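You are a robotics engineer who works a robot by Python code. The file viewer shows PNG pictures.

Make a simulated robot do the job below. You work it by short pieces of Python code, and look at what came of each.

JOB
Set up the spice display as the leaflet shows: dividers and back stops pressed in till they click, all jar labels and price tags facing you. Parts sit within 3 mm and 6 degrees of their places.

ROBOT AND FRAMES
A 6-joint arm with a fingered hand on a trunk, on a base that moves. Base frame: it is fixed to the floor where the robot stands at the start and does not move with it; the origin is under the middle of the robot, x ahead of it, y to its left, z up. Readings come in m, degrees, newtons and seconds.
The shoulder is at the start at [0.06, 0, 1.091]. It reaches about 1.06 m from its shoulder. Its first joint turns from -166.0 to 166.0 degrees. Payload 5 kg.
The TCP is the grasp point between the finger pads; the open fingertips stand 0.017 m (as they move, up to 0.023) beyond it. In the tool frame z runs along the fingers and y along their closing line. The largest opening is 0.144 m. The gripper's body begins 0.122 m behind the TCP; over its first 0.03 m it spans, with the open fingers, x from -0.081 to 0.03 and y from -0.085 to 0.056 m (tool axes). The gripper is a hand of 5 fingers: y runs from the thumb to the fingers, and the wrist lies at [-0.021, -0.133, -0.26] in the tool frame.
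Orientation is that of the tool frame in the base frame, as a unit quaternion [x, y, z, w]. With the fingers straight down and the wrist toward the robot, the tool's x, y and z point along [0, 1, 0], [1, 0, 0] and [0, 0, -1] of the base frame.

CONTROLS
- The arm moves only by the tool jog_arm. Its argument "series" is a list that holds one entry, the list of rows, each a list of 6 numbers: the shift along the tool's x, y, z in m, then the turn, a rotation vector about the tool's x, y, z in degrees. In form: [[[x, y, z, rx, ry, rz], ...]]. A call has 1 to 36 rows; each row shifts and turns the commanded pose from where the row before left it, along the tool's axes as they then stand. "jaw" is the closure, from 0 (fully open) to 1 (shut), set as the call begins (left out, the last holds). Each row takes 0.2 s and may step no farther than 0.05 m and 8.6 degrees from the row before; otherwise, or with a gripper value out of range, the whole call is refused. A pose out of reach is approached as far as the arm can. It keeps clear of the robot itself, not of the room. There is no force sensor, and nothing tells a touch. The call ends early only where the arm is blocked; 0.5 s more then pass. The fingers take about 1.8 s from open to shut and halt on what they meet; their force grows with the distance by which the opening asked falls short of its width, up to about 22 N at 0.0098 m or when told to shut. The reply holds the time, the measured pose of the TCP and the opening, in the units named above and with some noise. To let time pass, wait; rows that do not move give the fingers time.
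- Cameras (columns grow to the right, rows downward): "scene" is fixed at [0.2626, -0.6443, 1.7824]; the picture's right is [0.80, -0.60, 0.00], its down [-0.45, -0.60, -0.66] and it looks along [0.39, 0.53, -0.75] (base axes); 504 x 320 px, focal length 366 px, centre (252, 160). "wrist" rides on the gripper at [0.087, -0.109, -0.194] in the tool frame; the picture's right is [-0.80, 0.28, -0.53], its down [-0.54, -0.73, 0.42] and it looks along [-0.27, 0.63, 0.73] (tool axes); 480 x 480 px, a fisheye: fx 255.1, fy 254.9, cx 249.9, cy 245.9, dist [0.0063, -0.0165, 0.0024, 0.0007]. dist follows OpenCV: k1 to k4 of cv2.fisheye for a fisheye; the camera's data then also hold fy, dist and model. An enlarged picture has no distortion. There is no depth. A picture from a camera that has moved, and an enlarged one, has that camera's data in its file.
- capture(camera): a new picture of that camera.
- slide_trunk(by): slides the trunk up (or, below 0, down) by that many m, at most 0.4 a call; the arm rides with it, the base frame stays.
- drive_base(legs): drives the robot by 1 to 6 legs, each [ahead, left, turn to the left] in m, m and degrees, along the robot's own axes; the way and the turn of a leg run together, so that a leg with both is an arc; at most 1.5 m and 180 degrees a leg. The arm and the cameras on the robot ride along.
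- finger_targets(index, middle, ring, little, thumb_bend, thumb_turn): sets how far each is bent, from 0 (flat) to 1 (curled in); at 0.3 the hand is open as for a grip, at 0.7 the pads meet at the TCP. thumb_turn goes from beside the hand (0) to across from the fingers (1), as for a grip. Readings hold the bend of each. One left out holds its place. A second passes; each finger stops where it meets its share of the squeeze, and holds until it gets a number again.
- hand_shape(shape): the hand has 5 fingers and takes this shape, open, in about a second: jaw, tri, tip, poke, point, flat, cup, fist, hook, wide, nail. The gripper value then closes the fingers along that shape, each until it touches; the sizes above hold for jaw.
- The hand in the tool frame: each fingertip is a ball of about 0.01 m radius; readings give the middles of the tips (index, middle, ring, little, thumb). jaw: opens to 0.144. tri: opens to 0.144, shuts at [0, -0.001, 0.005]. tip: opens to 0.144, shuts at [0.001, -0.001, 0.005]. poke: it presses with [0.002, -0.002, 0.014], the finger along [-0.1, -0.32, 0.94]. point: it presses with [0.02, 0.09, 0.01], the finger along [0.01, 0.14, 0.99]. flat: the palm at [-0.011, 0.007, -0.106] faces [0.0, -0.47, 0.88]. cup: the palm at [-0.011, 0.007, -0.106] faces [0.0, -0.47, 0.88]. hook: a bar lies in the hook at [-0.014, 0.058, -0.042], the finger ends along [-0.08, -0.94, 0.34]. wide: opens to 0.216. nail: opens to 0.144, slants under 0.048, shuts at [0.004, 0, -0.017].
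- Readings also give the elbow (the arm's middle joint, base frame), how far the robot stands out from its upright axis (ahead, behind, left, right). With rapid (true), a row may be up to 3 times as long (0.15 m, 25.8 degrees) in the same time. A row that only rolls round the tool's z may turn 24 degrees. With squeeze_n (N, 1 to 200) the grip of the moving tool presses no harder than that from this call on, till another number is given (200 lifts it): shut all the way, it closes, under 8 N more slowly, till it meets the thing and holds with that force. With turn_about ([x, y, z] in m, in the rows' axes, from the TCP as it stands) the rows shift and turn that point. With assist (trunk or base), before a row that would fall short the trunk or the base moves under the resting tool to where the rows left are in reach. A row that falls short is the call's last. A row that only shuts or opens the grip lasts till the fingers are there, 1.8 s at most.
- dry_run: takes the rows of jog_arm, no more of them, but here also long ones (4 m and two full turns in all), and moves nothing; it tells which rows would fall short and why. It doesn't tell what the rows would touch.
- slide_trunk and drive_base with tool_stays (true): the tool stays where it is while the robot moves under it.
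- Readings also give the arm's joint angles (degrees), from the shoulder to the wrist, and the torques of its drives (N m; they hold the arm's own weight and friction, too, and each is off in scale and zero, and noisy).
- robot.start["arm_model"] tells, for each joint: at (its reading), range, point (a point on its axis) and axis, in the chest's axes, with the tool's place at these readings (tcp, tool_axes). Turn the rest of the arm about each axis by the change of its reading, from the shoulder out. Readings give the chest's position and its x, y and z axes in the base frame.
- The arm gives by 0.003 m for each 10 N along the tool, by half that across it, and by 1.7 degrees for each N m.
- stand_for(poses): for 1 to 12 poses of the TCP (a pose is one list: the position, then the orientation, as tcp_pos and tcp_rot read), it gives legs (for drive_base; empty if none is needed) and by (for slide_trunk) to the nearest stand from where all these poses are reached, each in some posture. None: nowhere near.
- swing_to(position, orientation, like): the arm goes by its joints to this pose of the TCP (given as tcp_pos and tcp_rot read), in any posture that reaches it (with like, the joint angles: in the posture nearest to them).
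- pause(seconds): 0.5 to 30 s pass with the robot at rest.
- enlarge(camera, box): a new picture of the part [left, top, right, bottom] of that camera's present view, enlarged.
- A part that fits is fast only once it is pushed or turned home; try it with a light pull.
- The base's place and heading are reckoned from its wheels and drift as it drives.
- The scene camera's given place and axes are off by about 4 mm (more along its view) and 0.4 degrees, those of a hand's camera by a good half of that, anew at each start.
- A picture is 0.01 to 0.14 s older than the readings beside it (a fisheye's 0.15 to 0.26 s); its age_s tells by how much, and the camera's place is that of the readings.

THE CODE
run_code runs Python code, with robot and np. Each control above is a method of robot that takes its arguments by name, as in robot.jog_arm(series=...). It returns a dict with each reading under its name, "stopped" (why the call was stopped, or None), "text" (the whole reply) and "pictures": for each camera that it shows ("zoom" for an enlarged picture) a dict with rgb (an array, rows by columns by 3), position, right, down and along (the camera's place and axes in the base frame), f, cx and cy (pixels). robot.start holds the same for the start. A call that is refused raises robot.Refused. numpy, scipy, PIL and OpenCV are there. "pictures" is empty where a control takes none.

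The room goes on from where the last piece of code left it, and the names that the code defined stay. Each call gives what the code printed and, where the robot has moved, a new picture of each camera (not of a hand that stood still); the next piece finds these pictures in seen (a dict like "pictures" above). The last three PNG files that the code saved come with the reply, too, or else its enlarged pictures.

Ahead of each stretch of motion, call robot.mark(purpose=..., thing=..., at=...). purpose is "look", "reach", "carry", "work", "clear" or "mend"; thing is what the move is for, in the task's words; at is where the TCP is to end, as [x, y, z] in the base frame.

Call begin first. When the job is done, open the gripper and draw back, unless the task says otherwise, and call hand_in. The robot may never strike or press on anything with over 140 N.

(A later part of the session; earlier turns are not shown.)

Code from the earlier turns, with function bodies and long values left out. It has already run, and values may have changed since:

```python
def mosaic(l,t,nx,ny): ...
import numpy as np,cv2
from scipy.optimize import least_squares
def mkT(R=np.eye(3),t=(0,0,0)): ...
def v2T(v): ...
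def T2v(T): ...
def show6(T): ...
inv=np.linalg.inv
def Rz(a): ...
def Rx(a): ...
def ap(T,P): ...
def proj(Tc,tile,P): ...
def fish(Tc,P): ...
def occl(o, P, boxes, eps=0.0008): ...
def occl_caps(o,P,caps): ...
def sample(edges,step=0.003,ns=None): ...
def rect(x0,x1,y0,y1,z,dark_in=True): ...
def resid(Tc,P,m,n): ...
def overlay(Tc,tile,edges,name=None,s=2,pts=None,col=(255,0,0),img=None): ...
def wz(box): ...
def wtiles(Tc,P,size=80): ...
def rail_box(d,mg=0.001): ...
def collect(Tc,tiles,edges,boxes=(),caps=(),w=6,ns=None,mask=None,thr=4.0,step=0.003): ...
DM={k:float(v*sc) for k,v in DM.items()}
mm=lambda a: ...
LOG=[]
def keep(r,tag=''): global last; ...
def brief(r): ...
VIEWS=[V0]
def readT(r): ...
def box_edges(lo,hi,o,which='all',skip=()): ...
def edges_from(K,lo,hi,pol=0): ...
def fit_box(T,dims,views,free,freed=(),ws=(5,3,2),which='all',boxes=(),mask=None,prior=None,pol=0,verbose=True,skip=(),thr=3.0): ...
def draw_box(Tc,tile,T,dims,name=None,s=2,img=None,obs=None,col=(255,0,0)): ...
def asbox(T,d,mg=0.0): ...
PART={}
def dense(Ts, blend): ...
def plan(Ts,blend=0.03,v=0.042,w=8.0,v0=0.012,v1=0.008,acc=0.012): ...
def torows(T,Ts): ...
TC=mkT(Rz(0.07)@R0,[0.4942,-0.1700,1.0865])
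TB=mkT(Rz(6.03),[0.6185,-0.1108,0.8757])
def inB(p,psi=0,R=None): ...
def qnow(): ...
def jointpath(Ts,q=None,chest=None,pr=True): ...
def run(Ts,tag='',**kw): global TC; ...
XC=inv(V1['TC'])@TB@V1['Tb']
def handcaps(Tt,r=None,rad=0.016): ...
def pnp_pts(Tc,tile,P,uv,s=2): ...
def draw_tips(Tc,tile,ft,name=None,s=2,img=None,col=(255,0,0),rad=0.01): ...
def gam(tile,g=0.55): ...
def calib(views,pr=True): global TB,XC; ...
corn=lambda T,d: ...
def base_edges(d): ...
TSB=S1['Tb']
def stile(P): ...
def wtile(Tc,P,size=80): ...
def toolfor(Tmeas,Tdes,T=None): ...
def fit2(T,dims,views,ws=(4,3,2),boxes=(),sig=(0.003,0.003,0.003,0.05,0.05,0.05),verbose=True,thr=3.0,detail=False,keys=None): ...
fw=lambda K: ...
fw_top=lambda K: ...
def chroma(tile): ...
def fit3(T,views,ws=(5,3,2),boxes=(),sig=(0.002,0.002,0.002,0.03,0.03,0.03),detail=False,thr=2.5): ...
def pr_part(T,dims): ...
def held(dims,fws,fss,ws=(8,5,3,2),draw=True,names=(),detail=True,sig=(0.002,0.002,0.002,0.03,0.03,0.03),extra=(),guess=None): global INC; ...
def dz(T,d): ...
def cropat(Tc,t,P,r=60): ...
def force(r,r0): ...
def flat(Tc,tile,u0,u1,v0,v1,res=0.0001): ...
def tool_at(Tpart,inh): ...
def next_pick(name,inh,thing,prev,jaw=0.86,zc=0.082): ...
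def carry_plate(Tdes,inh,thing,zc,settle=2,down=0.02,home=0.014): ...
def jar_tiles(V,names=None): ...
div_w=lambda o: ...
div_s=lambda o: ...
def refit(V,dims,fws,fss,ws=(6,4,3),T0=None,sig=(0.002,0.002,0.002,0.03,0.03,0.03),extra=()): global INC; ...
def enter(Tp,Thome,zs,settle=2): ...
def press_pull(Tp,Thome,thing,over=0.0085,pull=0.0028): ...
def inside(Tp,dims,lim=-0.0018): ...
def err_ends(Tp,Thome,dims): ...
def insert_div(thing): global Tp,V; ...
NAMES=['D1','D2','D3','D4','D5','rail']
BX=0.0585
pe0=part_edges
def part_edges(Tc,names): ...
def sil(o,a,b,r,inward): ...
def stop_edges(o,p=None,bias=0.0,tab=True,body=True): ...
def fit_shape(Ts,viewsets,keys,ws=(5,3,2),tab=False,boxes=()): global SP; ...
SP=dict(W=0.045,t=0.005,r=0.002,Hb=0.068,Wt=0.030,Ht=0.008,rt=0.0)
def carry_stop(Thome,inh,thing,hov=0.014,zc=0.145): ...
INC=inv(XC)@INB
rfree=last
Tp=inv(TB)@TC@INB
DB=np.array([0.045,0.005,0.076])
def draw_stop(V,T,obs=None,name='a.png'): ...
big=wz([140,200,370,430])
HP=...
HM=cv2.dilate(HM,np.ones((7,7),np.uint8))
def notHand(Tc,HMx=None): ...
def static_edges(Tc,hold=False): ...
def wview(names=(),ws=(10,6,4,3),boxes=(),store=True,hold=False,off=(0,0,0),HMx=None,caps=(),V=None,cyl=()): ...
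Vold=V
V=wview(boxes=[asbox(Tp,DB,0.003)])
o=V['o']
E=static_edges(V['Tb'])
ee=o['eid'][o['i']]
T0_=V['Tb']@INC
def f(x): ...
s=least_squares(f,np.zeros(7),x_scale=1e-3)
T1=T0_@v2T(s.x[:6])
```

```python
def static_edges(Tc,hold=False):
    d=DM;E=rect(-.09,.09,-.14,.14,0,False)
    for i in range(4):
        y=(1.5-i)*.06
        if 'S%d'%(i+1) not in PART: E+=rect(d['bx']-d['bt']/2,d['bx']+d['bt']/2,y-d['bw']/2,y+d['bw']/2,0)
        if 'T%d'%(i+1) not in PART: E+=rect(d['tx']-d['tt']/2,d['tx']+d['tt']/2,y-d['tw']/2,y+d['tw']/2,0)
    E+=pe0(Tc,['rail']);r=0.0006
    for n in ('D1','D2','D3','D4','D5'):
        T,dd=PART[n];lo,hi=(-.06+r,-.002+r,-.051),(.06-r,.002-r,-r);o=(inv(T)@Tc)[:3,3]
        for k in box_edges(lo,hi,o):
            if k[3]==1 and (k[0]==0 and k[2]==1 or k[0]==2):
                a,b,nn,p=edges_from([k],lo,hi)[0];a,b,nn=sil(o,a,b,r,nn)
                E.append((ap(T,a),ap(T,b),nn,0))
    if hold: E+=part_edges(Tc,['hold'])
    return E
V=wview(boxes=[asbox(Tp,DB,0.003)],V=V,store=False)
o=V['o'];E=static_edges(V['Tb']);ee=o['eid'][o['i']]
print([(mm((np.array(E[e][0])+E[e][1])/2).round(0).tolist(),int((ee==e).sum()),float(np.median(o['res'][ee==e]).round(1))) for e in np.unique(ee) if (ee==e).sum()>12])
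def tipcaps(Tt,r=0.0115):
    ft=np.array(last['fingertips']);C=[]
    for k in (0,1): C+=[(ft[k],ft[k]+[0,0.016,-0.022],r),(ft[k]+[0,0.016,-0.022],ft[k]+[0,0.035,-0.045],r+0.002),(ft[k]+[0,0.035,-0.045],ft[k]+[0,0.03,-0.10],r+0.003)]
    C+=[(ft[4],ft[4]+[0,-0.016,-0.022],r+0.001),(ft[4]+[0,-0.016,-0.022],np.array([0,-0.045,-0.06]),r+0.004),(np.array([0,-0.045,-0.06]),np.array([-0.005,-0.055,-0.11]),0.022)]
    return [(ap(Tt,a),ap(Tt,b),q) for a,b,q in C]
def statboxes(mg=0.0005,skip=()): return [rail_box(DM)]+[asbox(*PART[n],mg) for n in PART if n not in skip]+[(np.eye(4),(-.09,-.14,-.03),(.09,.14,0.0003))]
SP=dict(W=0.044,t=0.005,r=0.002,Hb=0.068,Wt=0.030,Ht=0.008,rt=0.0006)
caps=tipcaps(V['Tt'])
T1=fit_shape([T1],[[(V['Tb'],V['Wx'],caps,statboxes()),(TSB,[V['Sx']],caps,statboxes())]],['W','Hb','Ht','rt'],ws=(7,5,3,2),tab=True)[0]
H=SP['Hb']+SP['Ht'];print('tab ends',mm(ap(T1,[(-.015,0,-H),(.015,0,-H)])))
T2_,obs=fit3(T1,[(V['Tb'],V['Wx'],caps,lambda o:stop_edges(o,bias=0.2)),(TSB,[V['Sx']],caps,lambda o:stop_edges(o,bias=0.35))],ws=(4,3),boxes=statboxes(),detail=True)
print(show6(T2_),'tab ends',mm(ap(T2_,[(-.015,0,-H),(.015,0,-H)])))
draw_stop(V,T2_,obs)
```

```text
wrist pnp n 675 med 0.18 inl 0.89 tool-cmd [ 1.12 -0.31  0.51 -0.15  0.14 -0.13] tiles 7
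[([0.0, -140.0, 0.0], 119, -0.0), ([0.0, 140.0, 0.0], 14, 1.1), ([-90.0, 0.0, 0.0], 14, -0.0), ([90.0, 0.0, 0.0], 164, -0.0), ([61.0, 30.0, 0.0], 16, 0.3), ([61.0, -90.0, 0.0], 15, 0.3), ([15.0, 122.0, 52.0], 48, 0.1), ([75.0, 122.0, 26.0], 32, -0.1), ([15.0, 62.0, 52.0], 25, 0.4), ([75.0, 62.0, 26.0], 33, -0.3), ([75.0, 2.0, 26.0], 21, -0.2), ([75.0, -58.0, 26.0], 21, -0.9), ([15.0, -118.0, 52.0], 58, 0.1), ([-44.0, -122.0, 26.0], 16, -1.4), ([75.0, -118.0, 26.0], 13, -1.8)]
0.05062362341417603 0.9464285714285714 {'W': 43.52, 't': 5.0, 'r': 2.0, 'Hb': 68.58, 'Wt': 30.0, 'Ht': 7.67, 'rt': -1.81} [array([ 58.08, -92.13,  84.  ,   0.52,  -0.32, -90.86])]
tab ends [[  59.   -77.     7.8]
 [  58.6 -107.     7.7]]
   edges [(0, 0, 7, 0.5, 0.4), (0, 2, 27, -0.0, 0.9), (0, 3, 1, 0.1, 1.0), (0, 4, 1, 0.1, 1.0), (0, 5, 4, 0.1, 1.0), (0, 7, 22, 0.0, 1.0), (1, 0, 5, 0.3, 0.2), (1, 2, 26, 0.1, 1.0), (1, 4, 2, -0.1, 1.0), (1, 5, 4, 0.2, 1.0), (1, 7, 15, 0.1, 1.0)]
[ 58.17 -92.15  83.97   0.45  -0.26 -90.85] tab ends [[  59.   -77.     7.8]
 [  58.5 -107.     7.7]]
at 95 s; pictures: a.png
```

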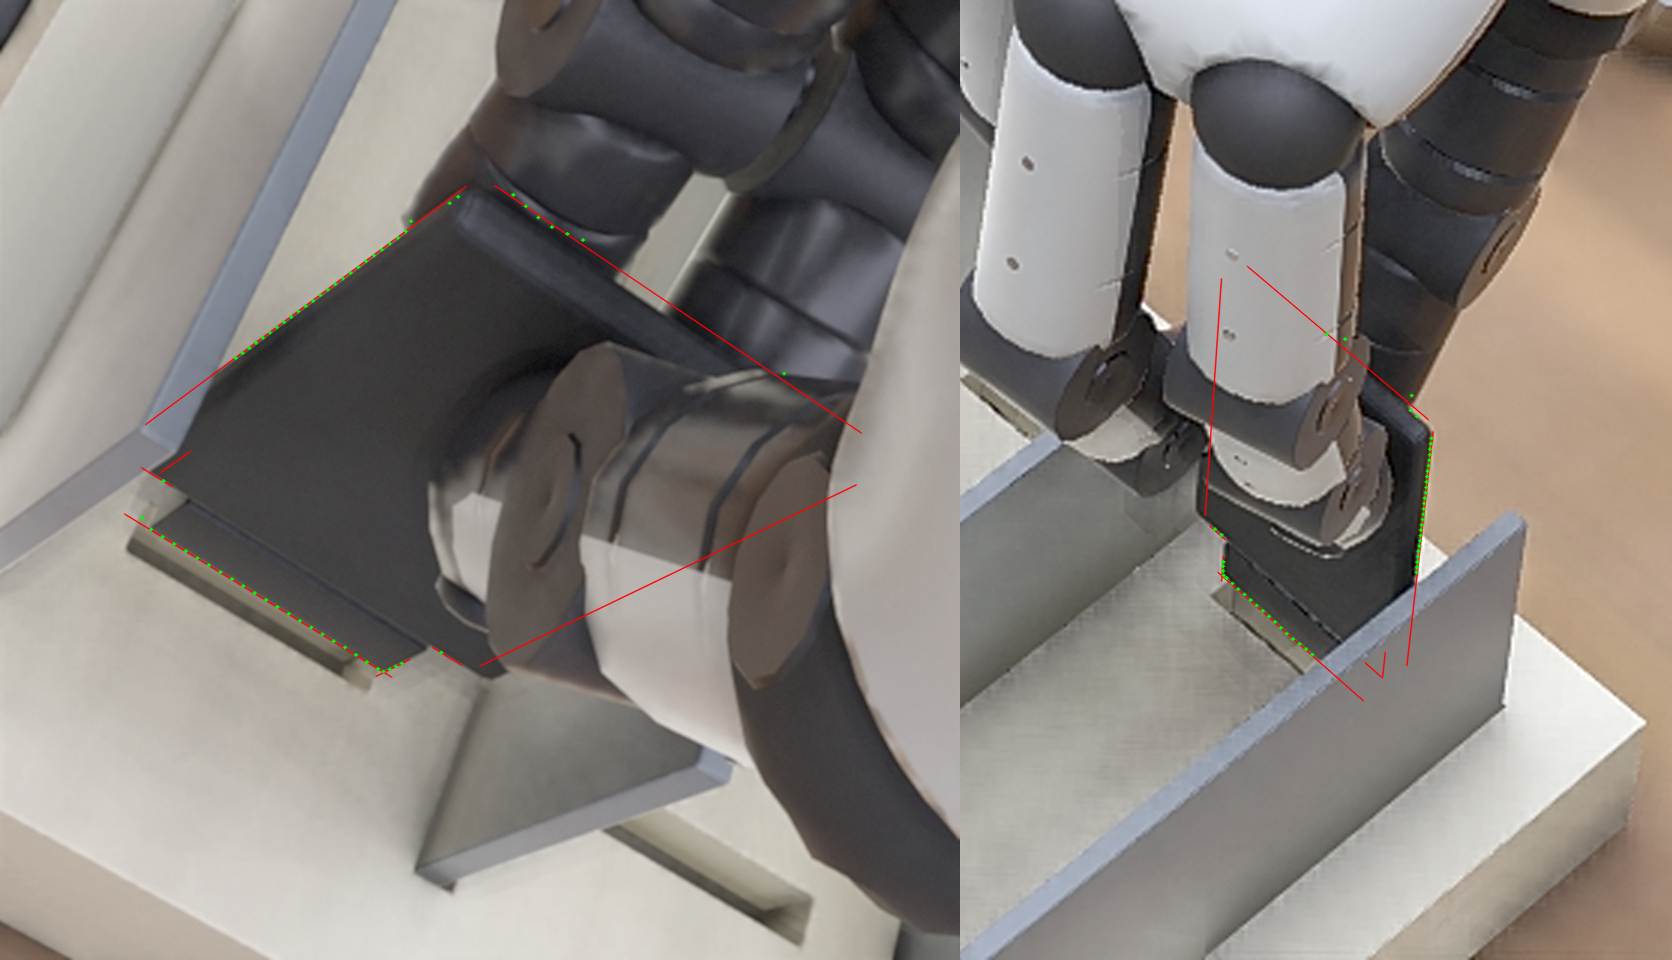

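```python
def stop_e(o,wrist):
    E=stop_edges(o,bias=0.2 if wrist else 0.35)
    H=SP['Hb']+SP['Ht']
    if wrist:
        E=[E[i] for i in (0,1,2,3,4,5,7)]+[((0.0148,0.0023,-SP['Hb']-0.0005),(0.0148,0.0023,-H),(-1,0,0),1,0,1)]
    else: E=[E[i] for i in (0,1,2,4,5,7)]
    return [e[:5]+((2.0 if np.linalg.norm(np.array(e[0])-e[1])<0.012 else 1.0),) for e in E]
def fit_stop(V,T0,ws=(8,5,3,2),sig=(0.002,0.002,0.002,0.03,0.03,0.03),detail=True):
    caps=tipcaps(V['Tt'],0.0105)
    T,obs=fit3(T0,[(V['Tb'],V['Wx'],caps[6:],lambda o:stop_e(o,True)),(TSB,[V['Sx']],caps,lambda o:stop_e(o,False))],ws=ws,boxes=statboxes(),detail=detail,thr=7,sig=sig)
    H=SP['Hb']+SP['Ht'];print('   stop',show6(mkT(Rz(90))@mkT(t=-T[:3,3])@T)[3:],mm(T[:3,3]),'tab ends',(ap(T,[(-.015,0,-H),(.015,0,-H)])*1000).round(2).tolist(),'in tool',show6(inv(V['Tt'])@T@mkT(Rx(180))))
    draw_stop(V,T,obs);return T
for r_,Hb in [(0.002,0.067),(0.002,0.068),(0.0025,0.068),(0.0015,0.068)][::-1]:
    SP=dict(W=0.046,t=0.005,r=r_,Hb=Hb,Wt=0.030,Ht=0.008,rt=0.0005);print(r_,Hb)
    T1=fit_stop(V,mkT(Rz(-90.8),[0.0586,-0.0912,0.0063+Hb+0.008]))
```

```text
0.0015 0.068
   edges [(0, 0, 4, 0.3, 1.0), (0, 2, 24, -0.2, 1.0), (0, 5, 3, 0.1, 1.0), (0, 6, 17, 0.2, 1.0), (0, 7, 5, 0.3, 1.0), (1, 0, 3, 0.4, 1.0), (1, 2, 25, 0.1, 1.0), (1, 3, 3, -1.5, 0.0), (1, 4, 3, 0.6, 1.0), (1, 5, 14, 0.2, 1.0)]
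   stop [ 0.36 -0.23 -1.25] [ 58.3 -90.6  82. ] tab ends [[59.14, -75.88, 5.97], [58.48, -105.87, 6.09]] in tool [-0.54  0.72 -8.03  3.52  0.46  3.19]
0.0025 0.068
   edges [(0, 0, 4, 0.4, 1.0), (0, 2, 24, -0.1, 1.0), (0, 3, 2, 0.1, 1.0), (0, 4, 2, -0.3, 1.0), (0, 5, 3, 0.5, 1.0), (0, 6, 18, 2.3, 0.0), (0, 7, 5, 0.3, 1.0), (1, 0, 3, 0.3, 1.0), (1, 2, 25, 0.1, 1.0), (1, 3, 3, -0.2, 1.0), (1, 4, 3, 0.4, 1.0), (1, 5, 15, 0.7, 0.9)]
   stop [ 0.25  0.24 -1.04] [ 58.4 -91.2  82.8] tab ends [[58.97, -75.84, 6.87], [58.43, -105.84, 6.74]] in tool [ 0.05  0.75 -8.81  3.41 -0.01  2.96]
0.002 0.068
   edges [(0, 0, 4, 0.2, 1.0), (0, 2, 24, -0.1, 1.0), (0, 3, 2, 0.0, 1.0), (0, 4, 2, -1.6, 0.0), (0, 5, 3, 0.2, 1.0), (0, 6, 15, 2.6, 0.0), (0, 7, 5, 0.2, 1.0), (1, 0, 3, -0.1, 1.0), (1, 2, 25, 0.1, 1.0), (1, 3, 3, -0.6, 1.0), (1, 4, 3, 0.2, 1.0), (1, 5, 15, 0.5, 1.0)]
   stop [ 0.02  0.12 -1.44] [ 58.5 -90.9  82.7] tab ends [[58.95, -75.74, 6.74], [58.2, -105.73, 6.68]] in tool [-0.2   0.55 -8.72  3.18  0.09  3.37]
0.002 0.067
   edges [(0, 0, 1, -0.8, 1.0), (0, 2, 24, -0.1, 1.0), (0, 3, 2, -2.0, 0.0), (0, 5, 3, -0.2, 1.0), (0, 6, 17, 0.5, 0.8), (0, 7, 5, 0.0, 1.0), (1, 0, 3, 1.5, 0.0), (1, 2, 24, -0.0, 1.0), (1, 3, 3, -1.0, 1.0), (1, 4, 3, 0.6, 1.0), (1, 5, 14, 0.1, 1.0)]
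   stop [-0.03  0.08 -1.69] [ 58.7 -90.9  80.9] tab ends [[59.15, -75.81, 5.96], [58.27, -105.8, 5.91]] in tool [-0.17  0.25 -6.96  3.13  0.13  3.62]
at 95 s; pictures: a.png
```

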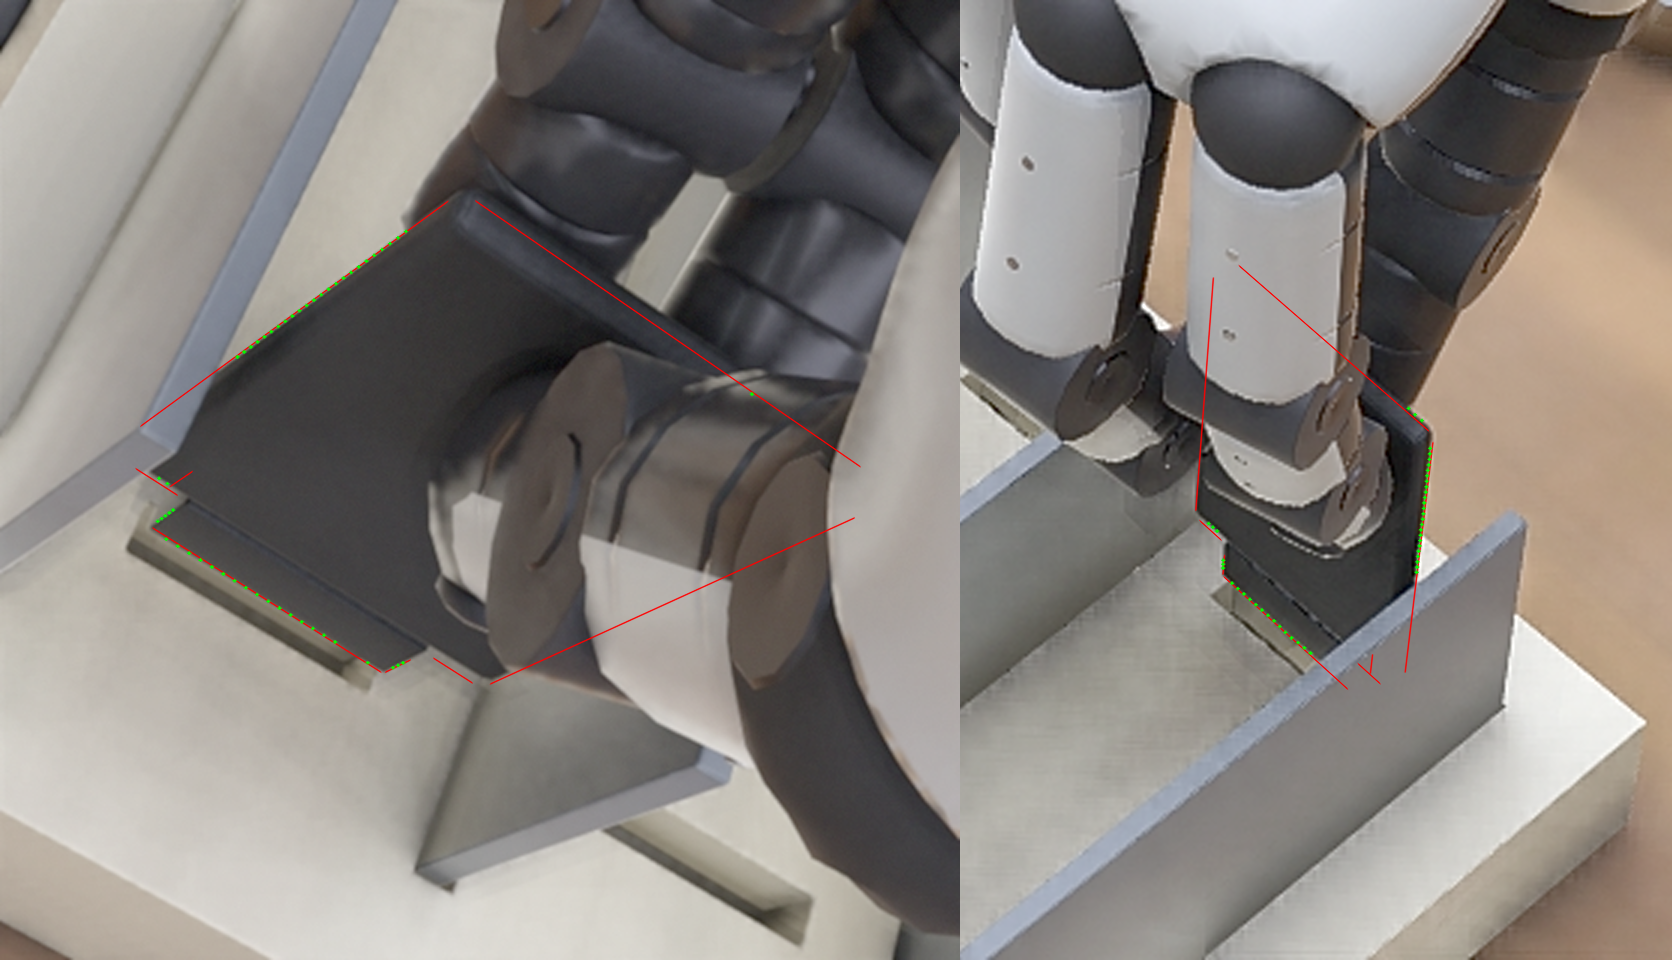

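```python
SP=dict(W=0.046,t=0.005,r=0.0023,Hb=0.0677,Wt=0.030,Ht=0.0088,rt=0.0005)
Tp=fit_stop(V,mkT(Rz(-91.2),[0.0584,-0.091,0.0824]))
HS=SP['Hb']+SP['Ht'];DB=np.array([0.046,0.005,HS]);INC=inv(V['Tb'])@Tp
print(show6(inv(V['Tt'])@Tp@mkT(Rx(180))))
Thome=mkT(Rz(-90),[BX,-0.09,HS-0.008])
OFF=T2v(inv(TC)@TB@V['Tt'])[:3]
def held_stop(ws=(8,5,3,2),off=None,guess=None):
    global INC,OFF
    off=OFF if off is None else off
    Tp=inv(TB)@TC@mkT(t=off)@XC@INC if guess is None else guess
    V=wview(boxes=[asbox(Tp,DB,0.003)],off=off,ws=(8,5,3))
    if guess is None: Tp=V['Tb']@INC
    V['Wx']=[wtile(V['Tb'],corn(Tp,DB))];V['Sx']=stile(corn(Tp,DB))
    T=fit_stop(V,Tp,ws=ws);print('   change in hand',show6(inv(V['Tb']@INC)@T))
    V['Tp']=T;INC=inv(V['Tb'])@T;return T,V
enter(Tp,Thome,[0.0115,0.0098,0.0088,0.007,0.0045]);print('force',force(last,rfree))
Tp,V=held_stop(ws=(5,3,2))
```

```text
edges [(0, 0, 4, 0.3, 1.0), (0, 2, 24, -0.1, 1.0), (0, 3, 2, -0.1, 1.0), (0, 4, 2, -0.8, 1.0), (0, 5, 4, 0.3, 1.0), (0, 6, 17, 0.5, 1.0), (0, 7, 5, 0.4, 1.0), (1, 0, 3, 0.4, 1.0), (1, 2, 25, 0.1, 1.0), (1, 3, 3, -0.1, 1.0), (1, 4, 4, 0.5, 1.0), (1, 5, 14, 0.2, 1.0)]
   stop [ 0.35  0.14 -1.09] [ 58.3 -91.   82.6] tab ends [[59.07, -75.85, 6.17], [58.5, -105.85, 6.09]] in tool [-0.08  0.78 -8.63  3.5   0.1   3.02]
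[-0.08  0.78 -8.63  3.5   0.1   3.02]
enter t 96.9 stopped None read-cmd(tool) [ 0.56  0.86 -0.95 -0.29  0.31  0.32] w 0.0001 q [ 17.8  52.9  54.6 -71.8 140.2  99.3] chest z 1.0895
force [0.1 0.1 0.1]
wrist pnp n 547 med 0.15 inl 0.85 tool-cmd [ 0.39 -0.71 -0.13 -0.32  0.32  0.15] tiles 6
   edges [(0, 0, 3, 0.3, 1.0), (0, 2, 24, -0.0, 1.0), (0, 3, 3, 0.2, 1.0), (0, 4, 1, -0.2, 1.0), (0, 5, 4, 0.3, 1.0), (0, 7, 4, 0.9, 1.0), (1, 0, 3, -0.1, 1.0), (1, 2, 21, 0.1, 1.0), (1, 3, 3, 0.0, 1.0), (1, 4, 4, 0.2, 1.0)]
   stop [-0.49 -0.17  0.28] [ 59.2 -89.3  73.9] tab ends [[58.51, -74.55, -2.6], [58.65, -104.55, -2.51]] in tool [ 0.03  0.5  -8.97  3.17  0.08  2.47]
   change in hand [ 0.1   0.31  0.31 -0.33  0.03  0.55]
at 97 s; pictures: scene, wrist, a.png
```

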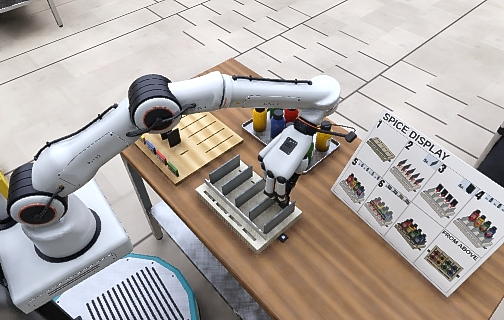

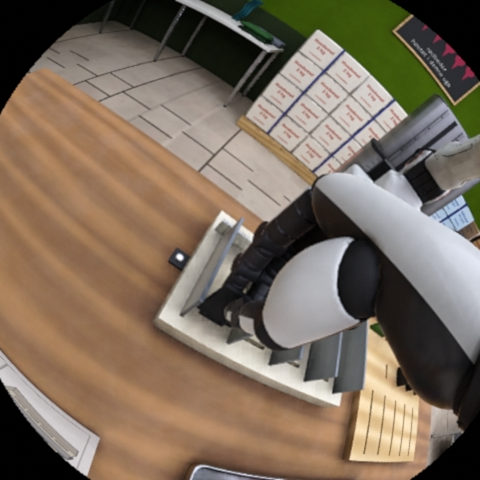

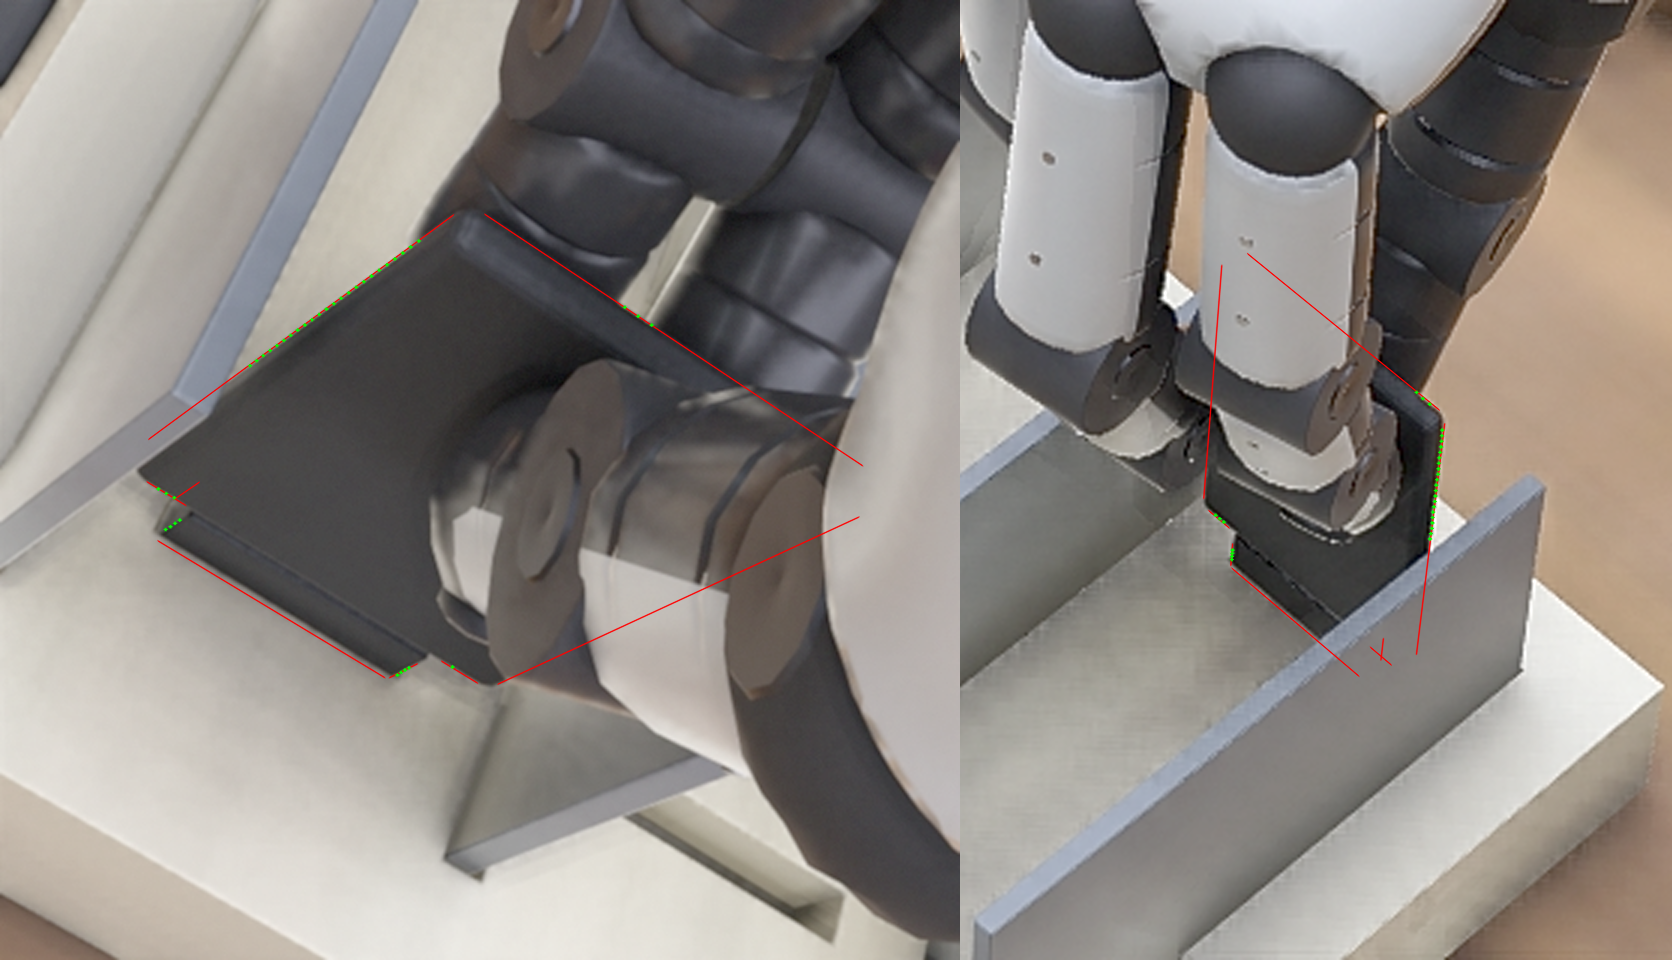

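```python
Thome=mkT(Rz(-90),[BX,-0.09,0.068])
press_pull(Tp,Thome,'first back stop')
Tp,V=held_stop(ws=(6,4,3),off=np.array([0.0006,-0.0005,0.0022]))
```

```text
press t 98.1 stopped None read-cmd(tool) [ 1.64  0.77 -9.01  0.1   0.59  0.33] w 0.0003 q [ 17.8  53.1  55.3 -70.3 138.  101.3] chest z 1.0908
   force [ -0.1   0.6 -19. ]
pull t 99.2 stopped None read-cmd(tool) [ 1.28  0.94  0.92 -0.2   0.24  0.16] w 0.0002 q [ 17.9  52.8  55.4 -70.7 138.7 100.5] chest z 1.0908
   force [-5.   1.3  3.2]
wrist pnp n 506 med 0.17 inl 0.84 tool-cmd [ 0.21 -0.57  2.18 -0.26  0.23  0.08] tiles 5
   edges [(0, 0, 3, 0.0, 1.0), (0, 2, 18, -0.0, 0.9), (0, 3, 3, -0.0, 1.0), (1, 0, 3, -0.1, 1.0), (1, 2, 17, 0.0, 1.0), (1, 3, 3, 0.0, 1.0)]
   stop [-0.19  0.09  0.46] [ 58.6 -90.1  68.6] tab ends [[58.25, -74.99, -7.91], [58.49, -104.99, -7.96]] in tool [ 0.65  0.49 -9.04  3.42 -0.08  2.36]
   change in hand [0.61 0.04 0.07 0.24 0.17 0.1 ]
at 99 s; pictures: scene, wrist, a.png
```

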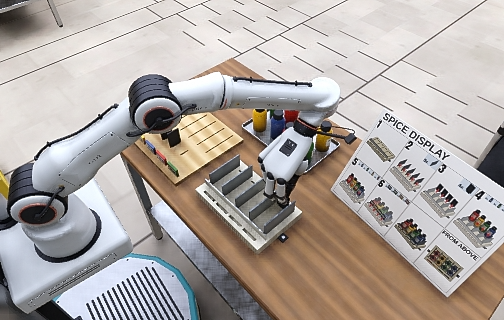

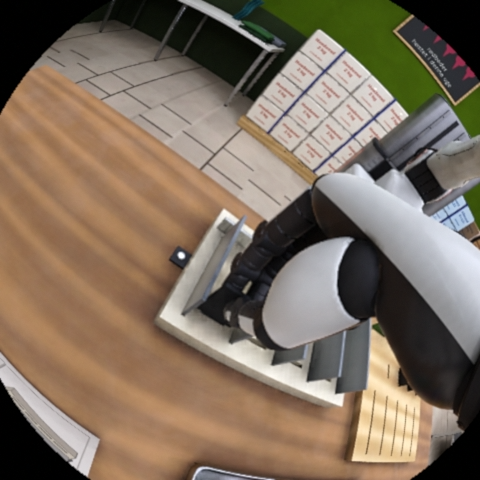

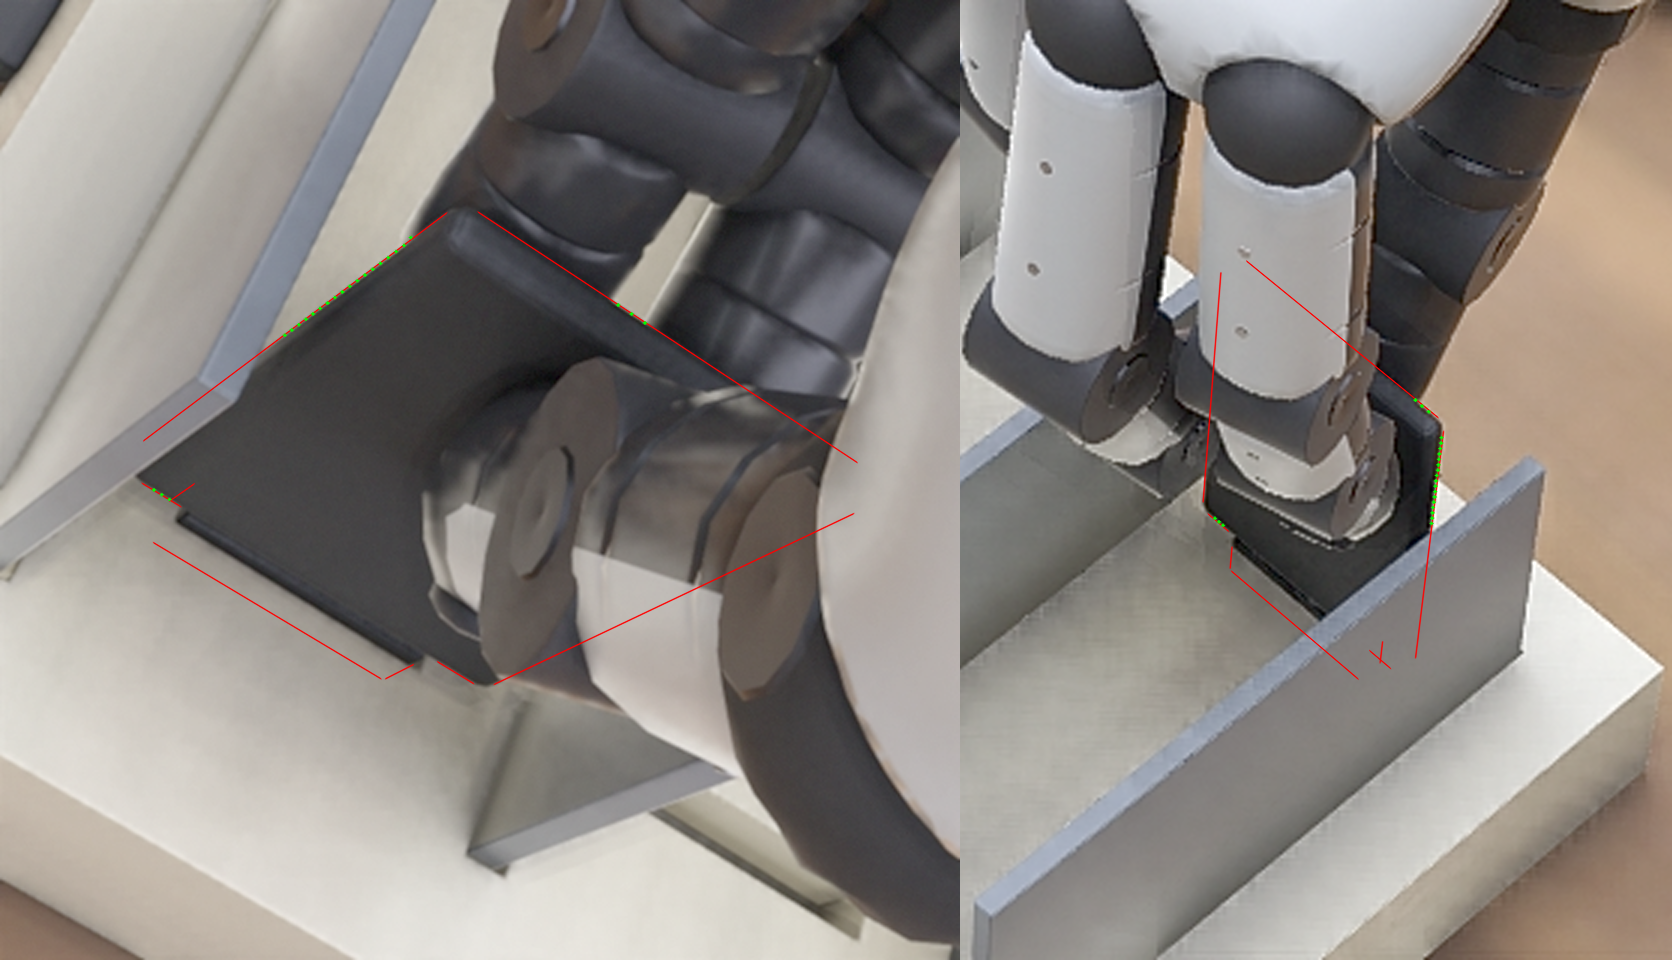

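```python
HZ=0.0685
PART['S4']=[mkT(Rz(-90),[BX,-0.09,HZ]),np.array([0.046,0.005,0.068])]
for n in ('b1','b2','b3'): PART[n][0][2,3]=0.0545;PART[n][1]=np.array([0.046,0.005,0.068])
INB=v2T(np.r_[0.0,0.0005,-0.0086,np.radians([3.2,0.2,2.4])])@mkT(Rx(180))
OFF=np.array([0.0007,-0.0004,0.0002])
def fetch_stop(n,ly,thing,prev):
    global Thome,INC,rfree,Tp,V
    Ts=next_pick(n,INB,thing,prev,zc=0.112)
    run([TC],'close',jaw=1.0);print(last['fingertips'])
    del PART[n]
    Thome=mkT(Rz(-90),[BX,ly,HZ])
    carry_stop(Thome,INB@mkT(t=(0.0007,0,0)),thing,hov=0.0125)
    INC=inv(XC)@INB;rfree=last
    Tp,V=held_stop(ws=(14,9,5,3,2))
fetch_stop('b3',-0.03,'second back stop','first back stop')
```

```text
rows 18 end [-40.  19. 113. -61.  90. 113.] max step [ 6.  6. 10.  5.  9.  5.] min|j5| 90.0 elbow 52.0 113.0 err 0.0
open t 100.9 stopped None read-cmd(tool) [ 0.42  1.92 -0.82 -0.2   0.24  0.32] w 0.0208 q [ 17.9  52.9  55.2 -71.  139.2 100.2] chest z 1.0906
reach b3 t 105.6 stopped None read-cmd(tool) [ 0.43  0.92  0.05 -0.15  0.04  0.23] w 0.0208 q [-40.2  18.7 113.2 -60.7  89.7 112.6] chest z 1.0906
close t 106.9 stopped None read-cmd(tool) [ 0.33  0.9   0.15 -0.15  0.04  0.23] w 0.0032 q [-40.2  18.7 113.2 -60.7  89.7 112.6] chest z 1.0905
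[[0.0118, 0.0108, 0.0053], [-0.0132, 0.0092, 0.0051], [-0.0355, -0.0099, -0.0813], [-0.0506, -0.0111, -0.0898], [0.0001, -0.0121, 0.003]]
rows 20 end [ 13.  48.  62. -66. 138. 106.] max step [5. 4. 7. 5. 8. 6.] min|j5| 90.0 elbow 58.0 113.0 err 0.0
tab path [[-19.0, 350.0, -12.0], [-19.0, 350.0, 5.0], [-19.0, 350.0, 30.0], [-17.0, 340.0, 62.0], [-11.0, 310.0, 77.0], [-4.0, 277.0, 78.0], [3.0, 244.0, 78.0], [9.0, 211.0, 78.0], [16.0, 178.0, 78.0], [23.0, 146.0, 78.0], [29.0, 113.0, 78.0], [36.0, 80.0, 78.0], [43.0, 48.0, 78.0], [49.0, 16.0, 78.0], [55.0, -12.0, 78.0], [58.0, -30.0, 64.0], [58.0, -30.0, 41.0], [58.0, -30.0, 23.0], [58.0, -30.0, 11.0], [58.0, -30.0, 5.0]]
carry t 111.5 stopped None read-cmd(tool) [ 1.63 -0.32 -4.08 -0.04  0.39 -0.  ] w 0.0013 q [ 13.3  47.8  62.  -66.8 137.7 106.3] chest z 1.0911
wrist pnp n 797 med 0.29 inl 0.85 tool-cmd [ 1.01 -1.62 -3.02 -0.04  0.33 -0.16] tiles 9
   edges [(0, 0, 5, 0.4, 0.8), (0, 2, 30, -0.1, 1.0), (0, 3, 3, -0.2, 1.0), (0, 4, 3, -0.1, 1.0), (0, 5, 4, 0.4, 1.0), (0, 6, 19, 1.4, 0.0), (0, 7, 5, 0.4, 1.0), (1, 0, 3, 0.1, 1.0), (1, 1, 5, 0.3, 1.0), (1, 2, 23, 0.3, 1.0), (1, 3, 3, 0.0, 1.0), (1, 4, 4, 0.2, 1.0), (1, 5, 12, 0.3, 1.0)]
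   stop [-0.12  0.71 -0.84] [ 60.  -30.3  78.5] tab ends [[60.06, -14.35, 2.2], [59.62, -44.34, 1.83]] in tool [ 0.08  0.53 -3.19  3.12 -0.86  3.38]
   change in hand [ 0.07 -0.33 -5.4  -0.1   1.03 -1.01]
at 112 s; pictures: scene, wrist, a.png
```

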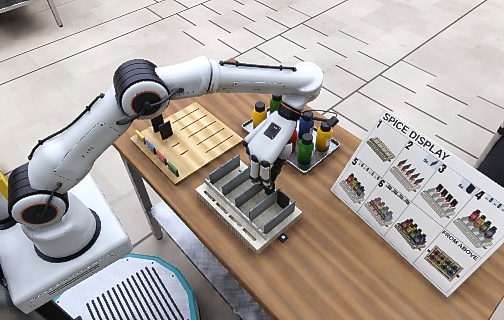

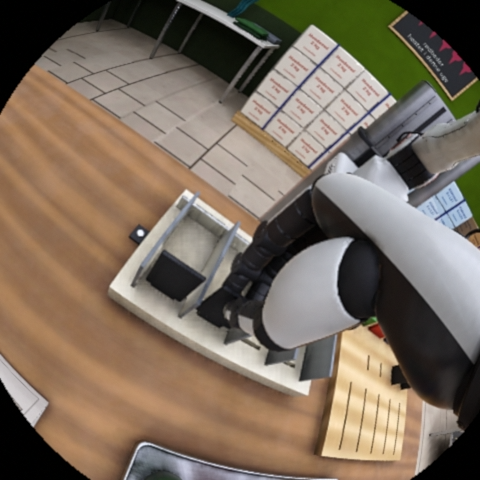

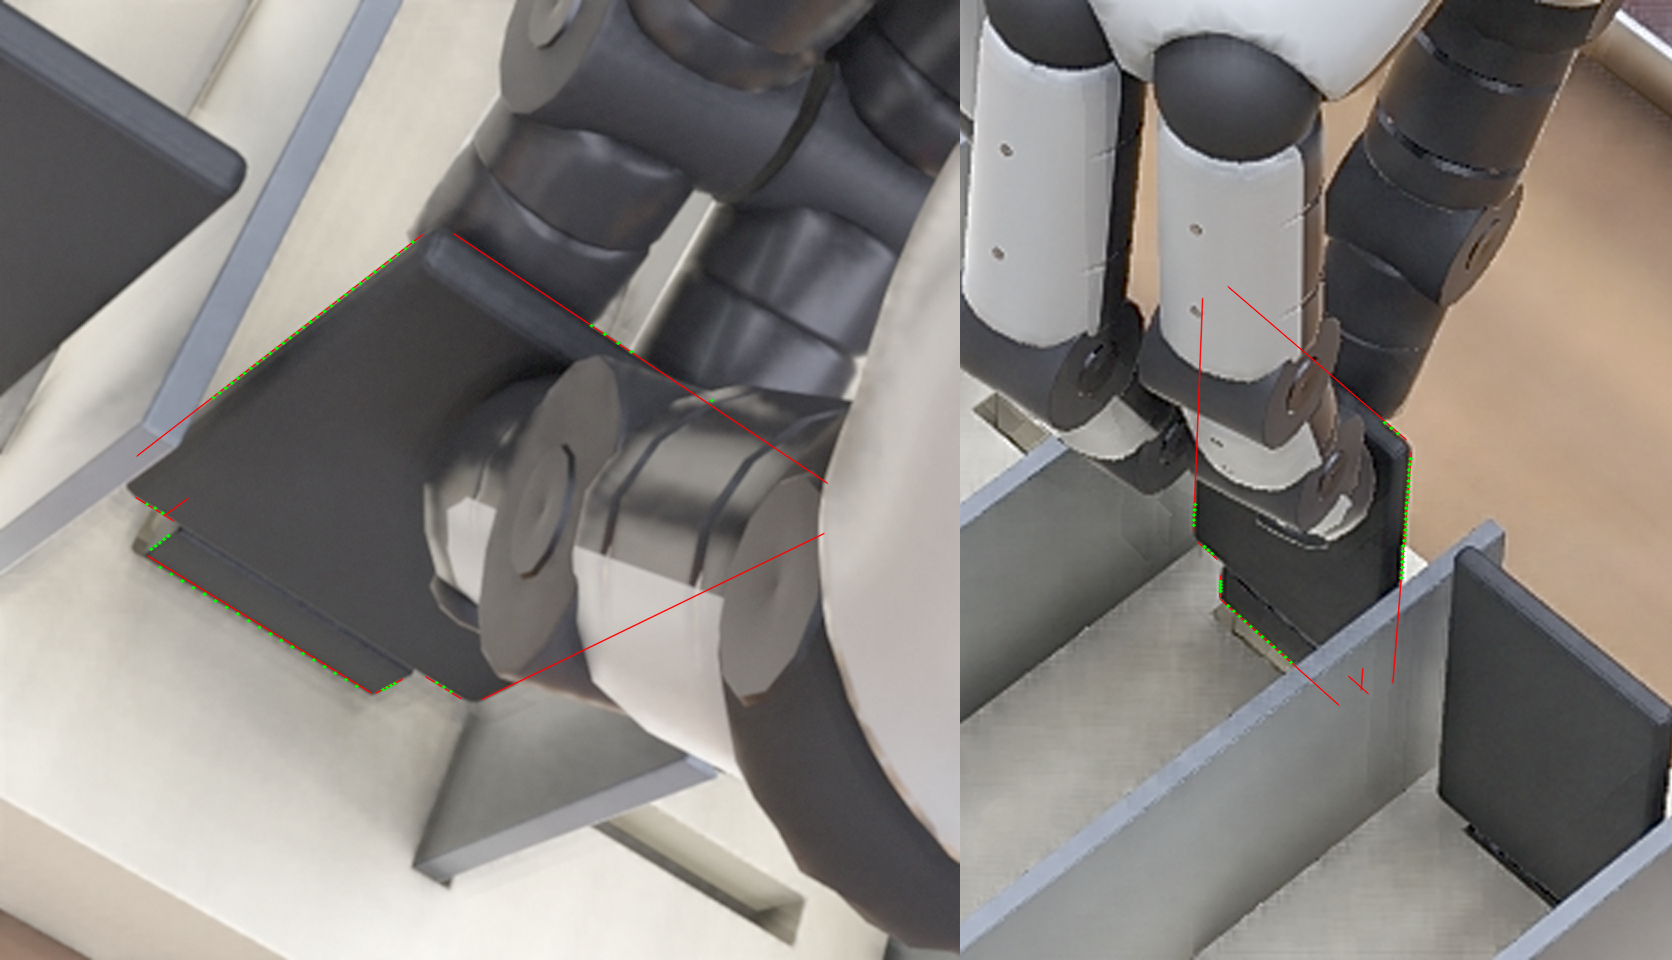

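```python
print([ (t,l['joint torques']) for t,l in LOG[-8:]])
print(last['fingertips'],last['bend'])
VIEWS.pop()
V=wview(boxes=[asbox(Tp,DB,0.003)],off=np.array([0.001,-0.0015,-0.003]),V=V,ws=(8,5,3,3))
Tp=fit_stop(V,mkT(t=(0,0,-0.001))@Tp,ws=(6,4,3,2))
Mh=mosaic(126,100,2,2);im=None
for n in ('b1','b2','tY','tB','tR','tG'): im=draw_box(TSB,Mh,*PART[n],img=im,s=1)
overlay(TSB,Mh,part_edges(TSB,['hold']),'b.png',1,img=im);
```

```text
[('carry', [0.05, -33.49, 0.34, -14.0, -1.29, 0.23, -0.21]), ('enter', [0.07, -34.08, -0.06, -13.32, -1.13, 0.1, -0.17]), ('press', [0.07, -22.69, 0.66, -8.19, 0.54, -0.04, -0.45]), ('pull', [0.91, -34.95, 1.07, -12.51, -1.57, 0.8, -0.02]), ('open', [0.56, -33.13, 0.39, -13.88, -1.14, 0.22, -0.21]), ('reach b3', [0.84, -21.08, 0.27, -11.85, -1.58, 0.57, -0.19]), ('close', [0.61, -20.51, 0.17, -11.7, -1.75, 0.69, -0.25]), ('carry', [0.38, -28.45, 0.07, -11.5, -0.67, 0.13, -0.31])]
[[0.0118, 0.0108, 0.0053], [-0.0116, 0.008, 0.0055], [-0.0364, -0.0059, -0.0926], [-0.0515, -0.0083, -0.1005], [-0.0004, -0.0105, 0.0049]] [0.7, 0.7, 1.0, 1.0, 0.7, 1.0]
wrist pnp n 795 med 0.28 inl 0.84 tool-cmd [ 1.01 -1.62 -3.06 -0.02  0.33 -0.16] tiles 9
   edges [(0, 0, 5, 0.5, 0.8), (0, 2, 30, -0.1, 1.0), (0, 3, 3, -0.2, 1.0), (0, 4, 3, -0.2, 1.0), (0, 5, 4, 0.4, 1.0), (0, 6, 19, 1.4, 0.0), (0, 7, 5, 0.4, 1.0), (1, 0, 3, 0.1, 1.0), (1, 1, 5, 0.3, 1.0), (1, 2, 23, 0.3, 1.0), (1, 3, 3, 0.0, 1.0), (1, 4, 4, 0.2, 1.0), (1, 5, 12, 0.3, 1.0)]
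   stop [-0.12  0.72 -0.85] [ 60.  -30.3  78.5] tab ends [[60.05, -14.33, 2.2], [59.61, -44.33, 1.82]] in tool [ 0.07  0.54 -3.13  3.11 -0.87  3.4 ]
at 112 s; pictures: a.png, b.png
```

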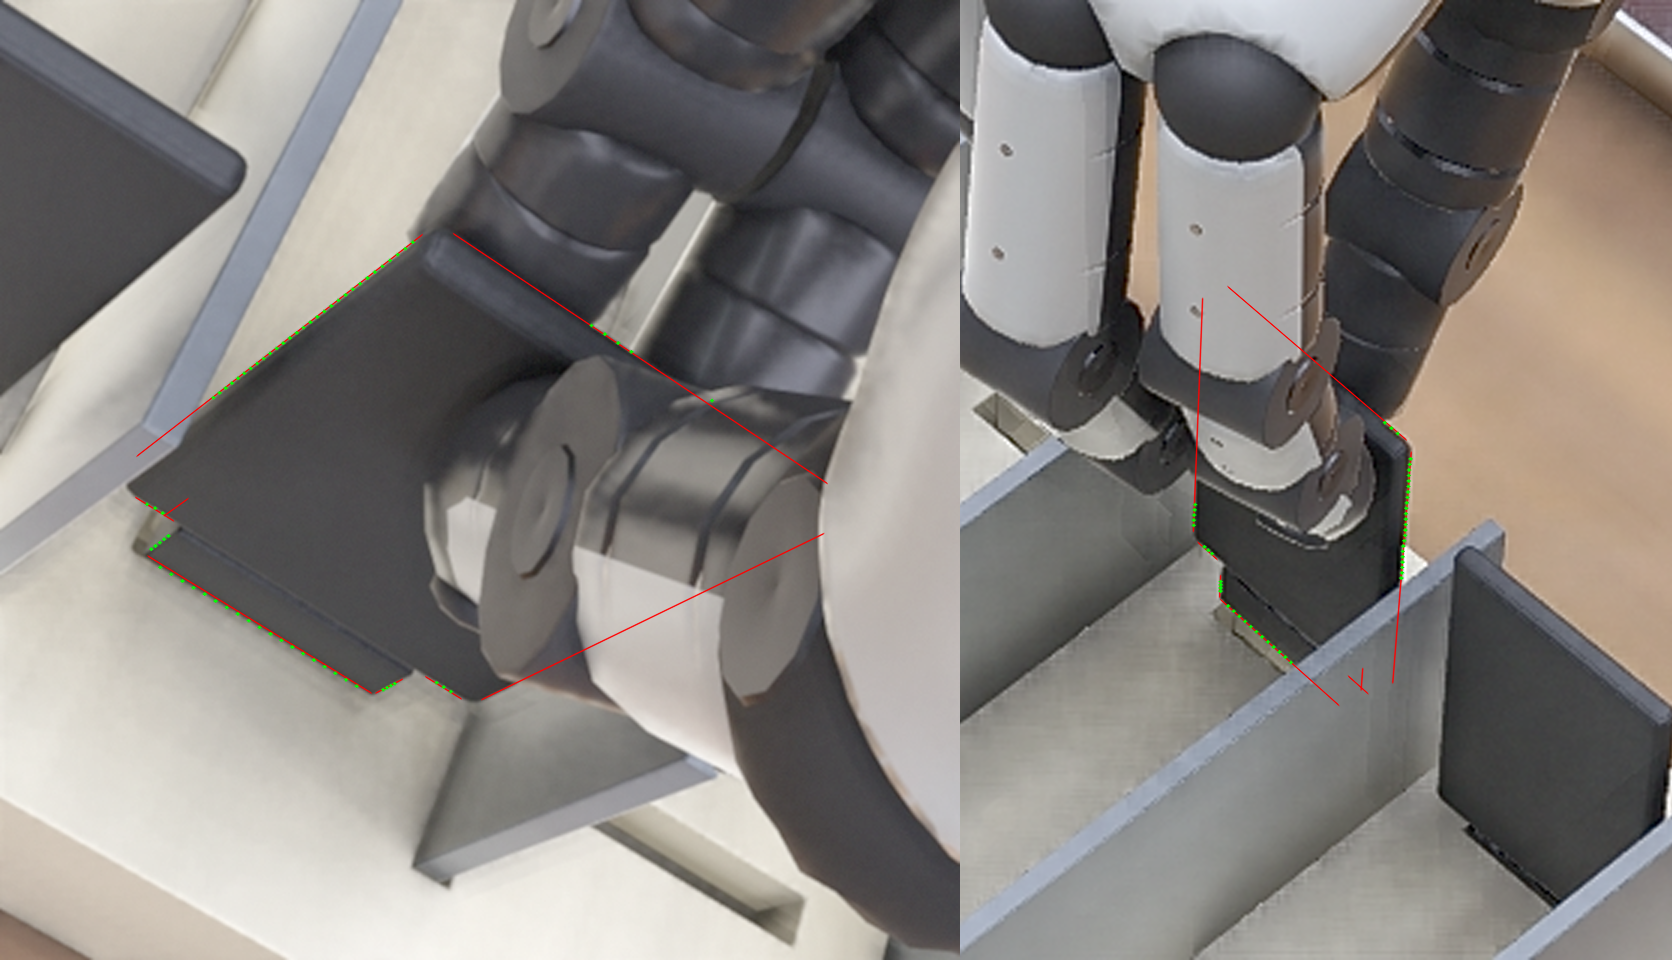

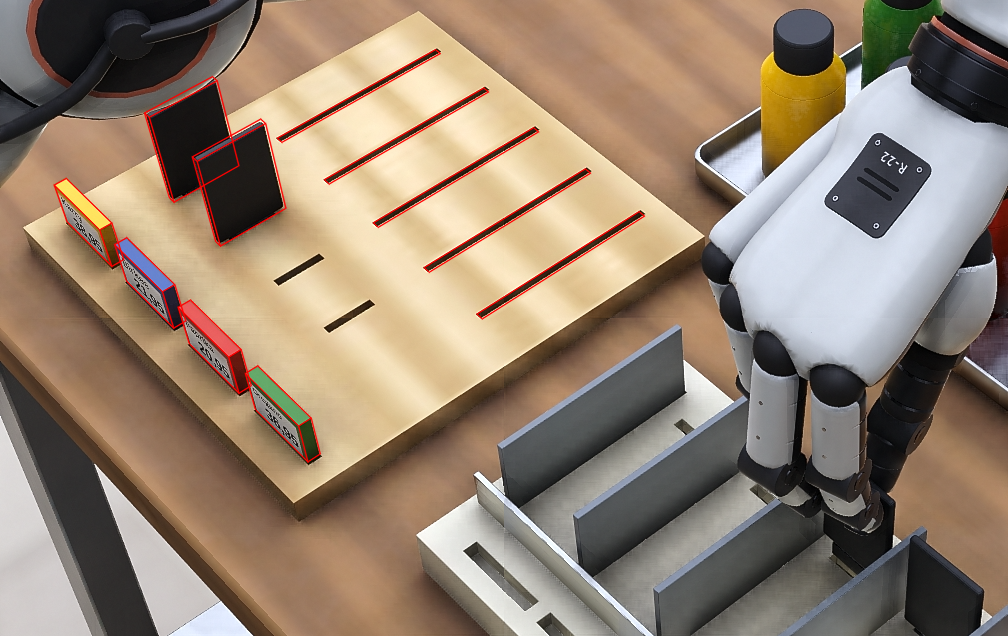

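```python
INC=inv(V['Tb'])@Tp
Tun=inv(TB)@TC@mkT(t=OFF)@XC@INC;print(show6(Tun))
robot.mark(purpose='carry',thing='second back stop',at=list(toolfor(Tun,Thome)[:3,3]))
G=toolfor(Tun,mkT(t=(0,0,0.0118))@Thome)
run([dz(TC,0.0045),G,G,G],'lift');rfree=last
Tp,V=held_stop(ws=(8,5,3,2))
```

```text
[ 58.58 -30.05  75.31   0.73   0.91 -91.02]
lift t 113.2 stopped None read-cmd(tool) [ 1.04  0.77 -0.92  0.09 -0.11  0.25] w 0.0013 q [ 12.9  46.6  63.7 -66.2 135.9 107.7] chest z 1.091
wrist pnp n 736 med 0.26 inl 0.82 tool-cmd [ 0.06 -0.77  0.37  0.05 -0.12  0.03] tiles 8
   edges [(0, 0, 6, 0.2, 0.7), (0, 2, 34, -0.0, 1.0), (0, 3, 3, 0.1, 1.0), (0, 4, 3, -0.1, 1.0), (0, 5, 4, 0.3, 1.0), (0, 6, 3, 1.2, 0.0), (0, 7, 5, 0.6, 1.0), (1, 0, 3, -0.0, 1.0), (1, 1, 5, 0.1, 1.0), (1, 2, 25, 0.1, 1.0), (1, 3, 3, -0.1, 1.0), (1, 4, 4, 0.2, 1.0), (1, 5, 12, 0.1, 1.0)]
   stop [0.68 0.38 0.01] [ 58.8 -29.4  79.9] tab ends [[59.71, -13.9, 3.5], [59.71, -43.9, 3.3]] in tool [ 0.13  0.55 -2.92  3.75 -1.11  3.35]
   change in hand [ 0.06 -0.02 -0.2   0.63  0.26  0.04]
at 113 s; pictures: scene, wrist, a.png
```

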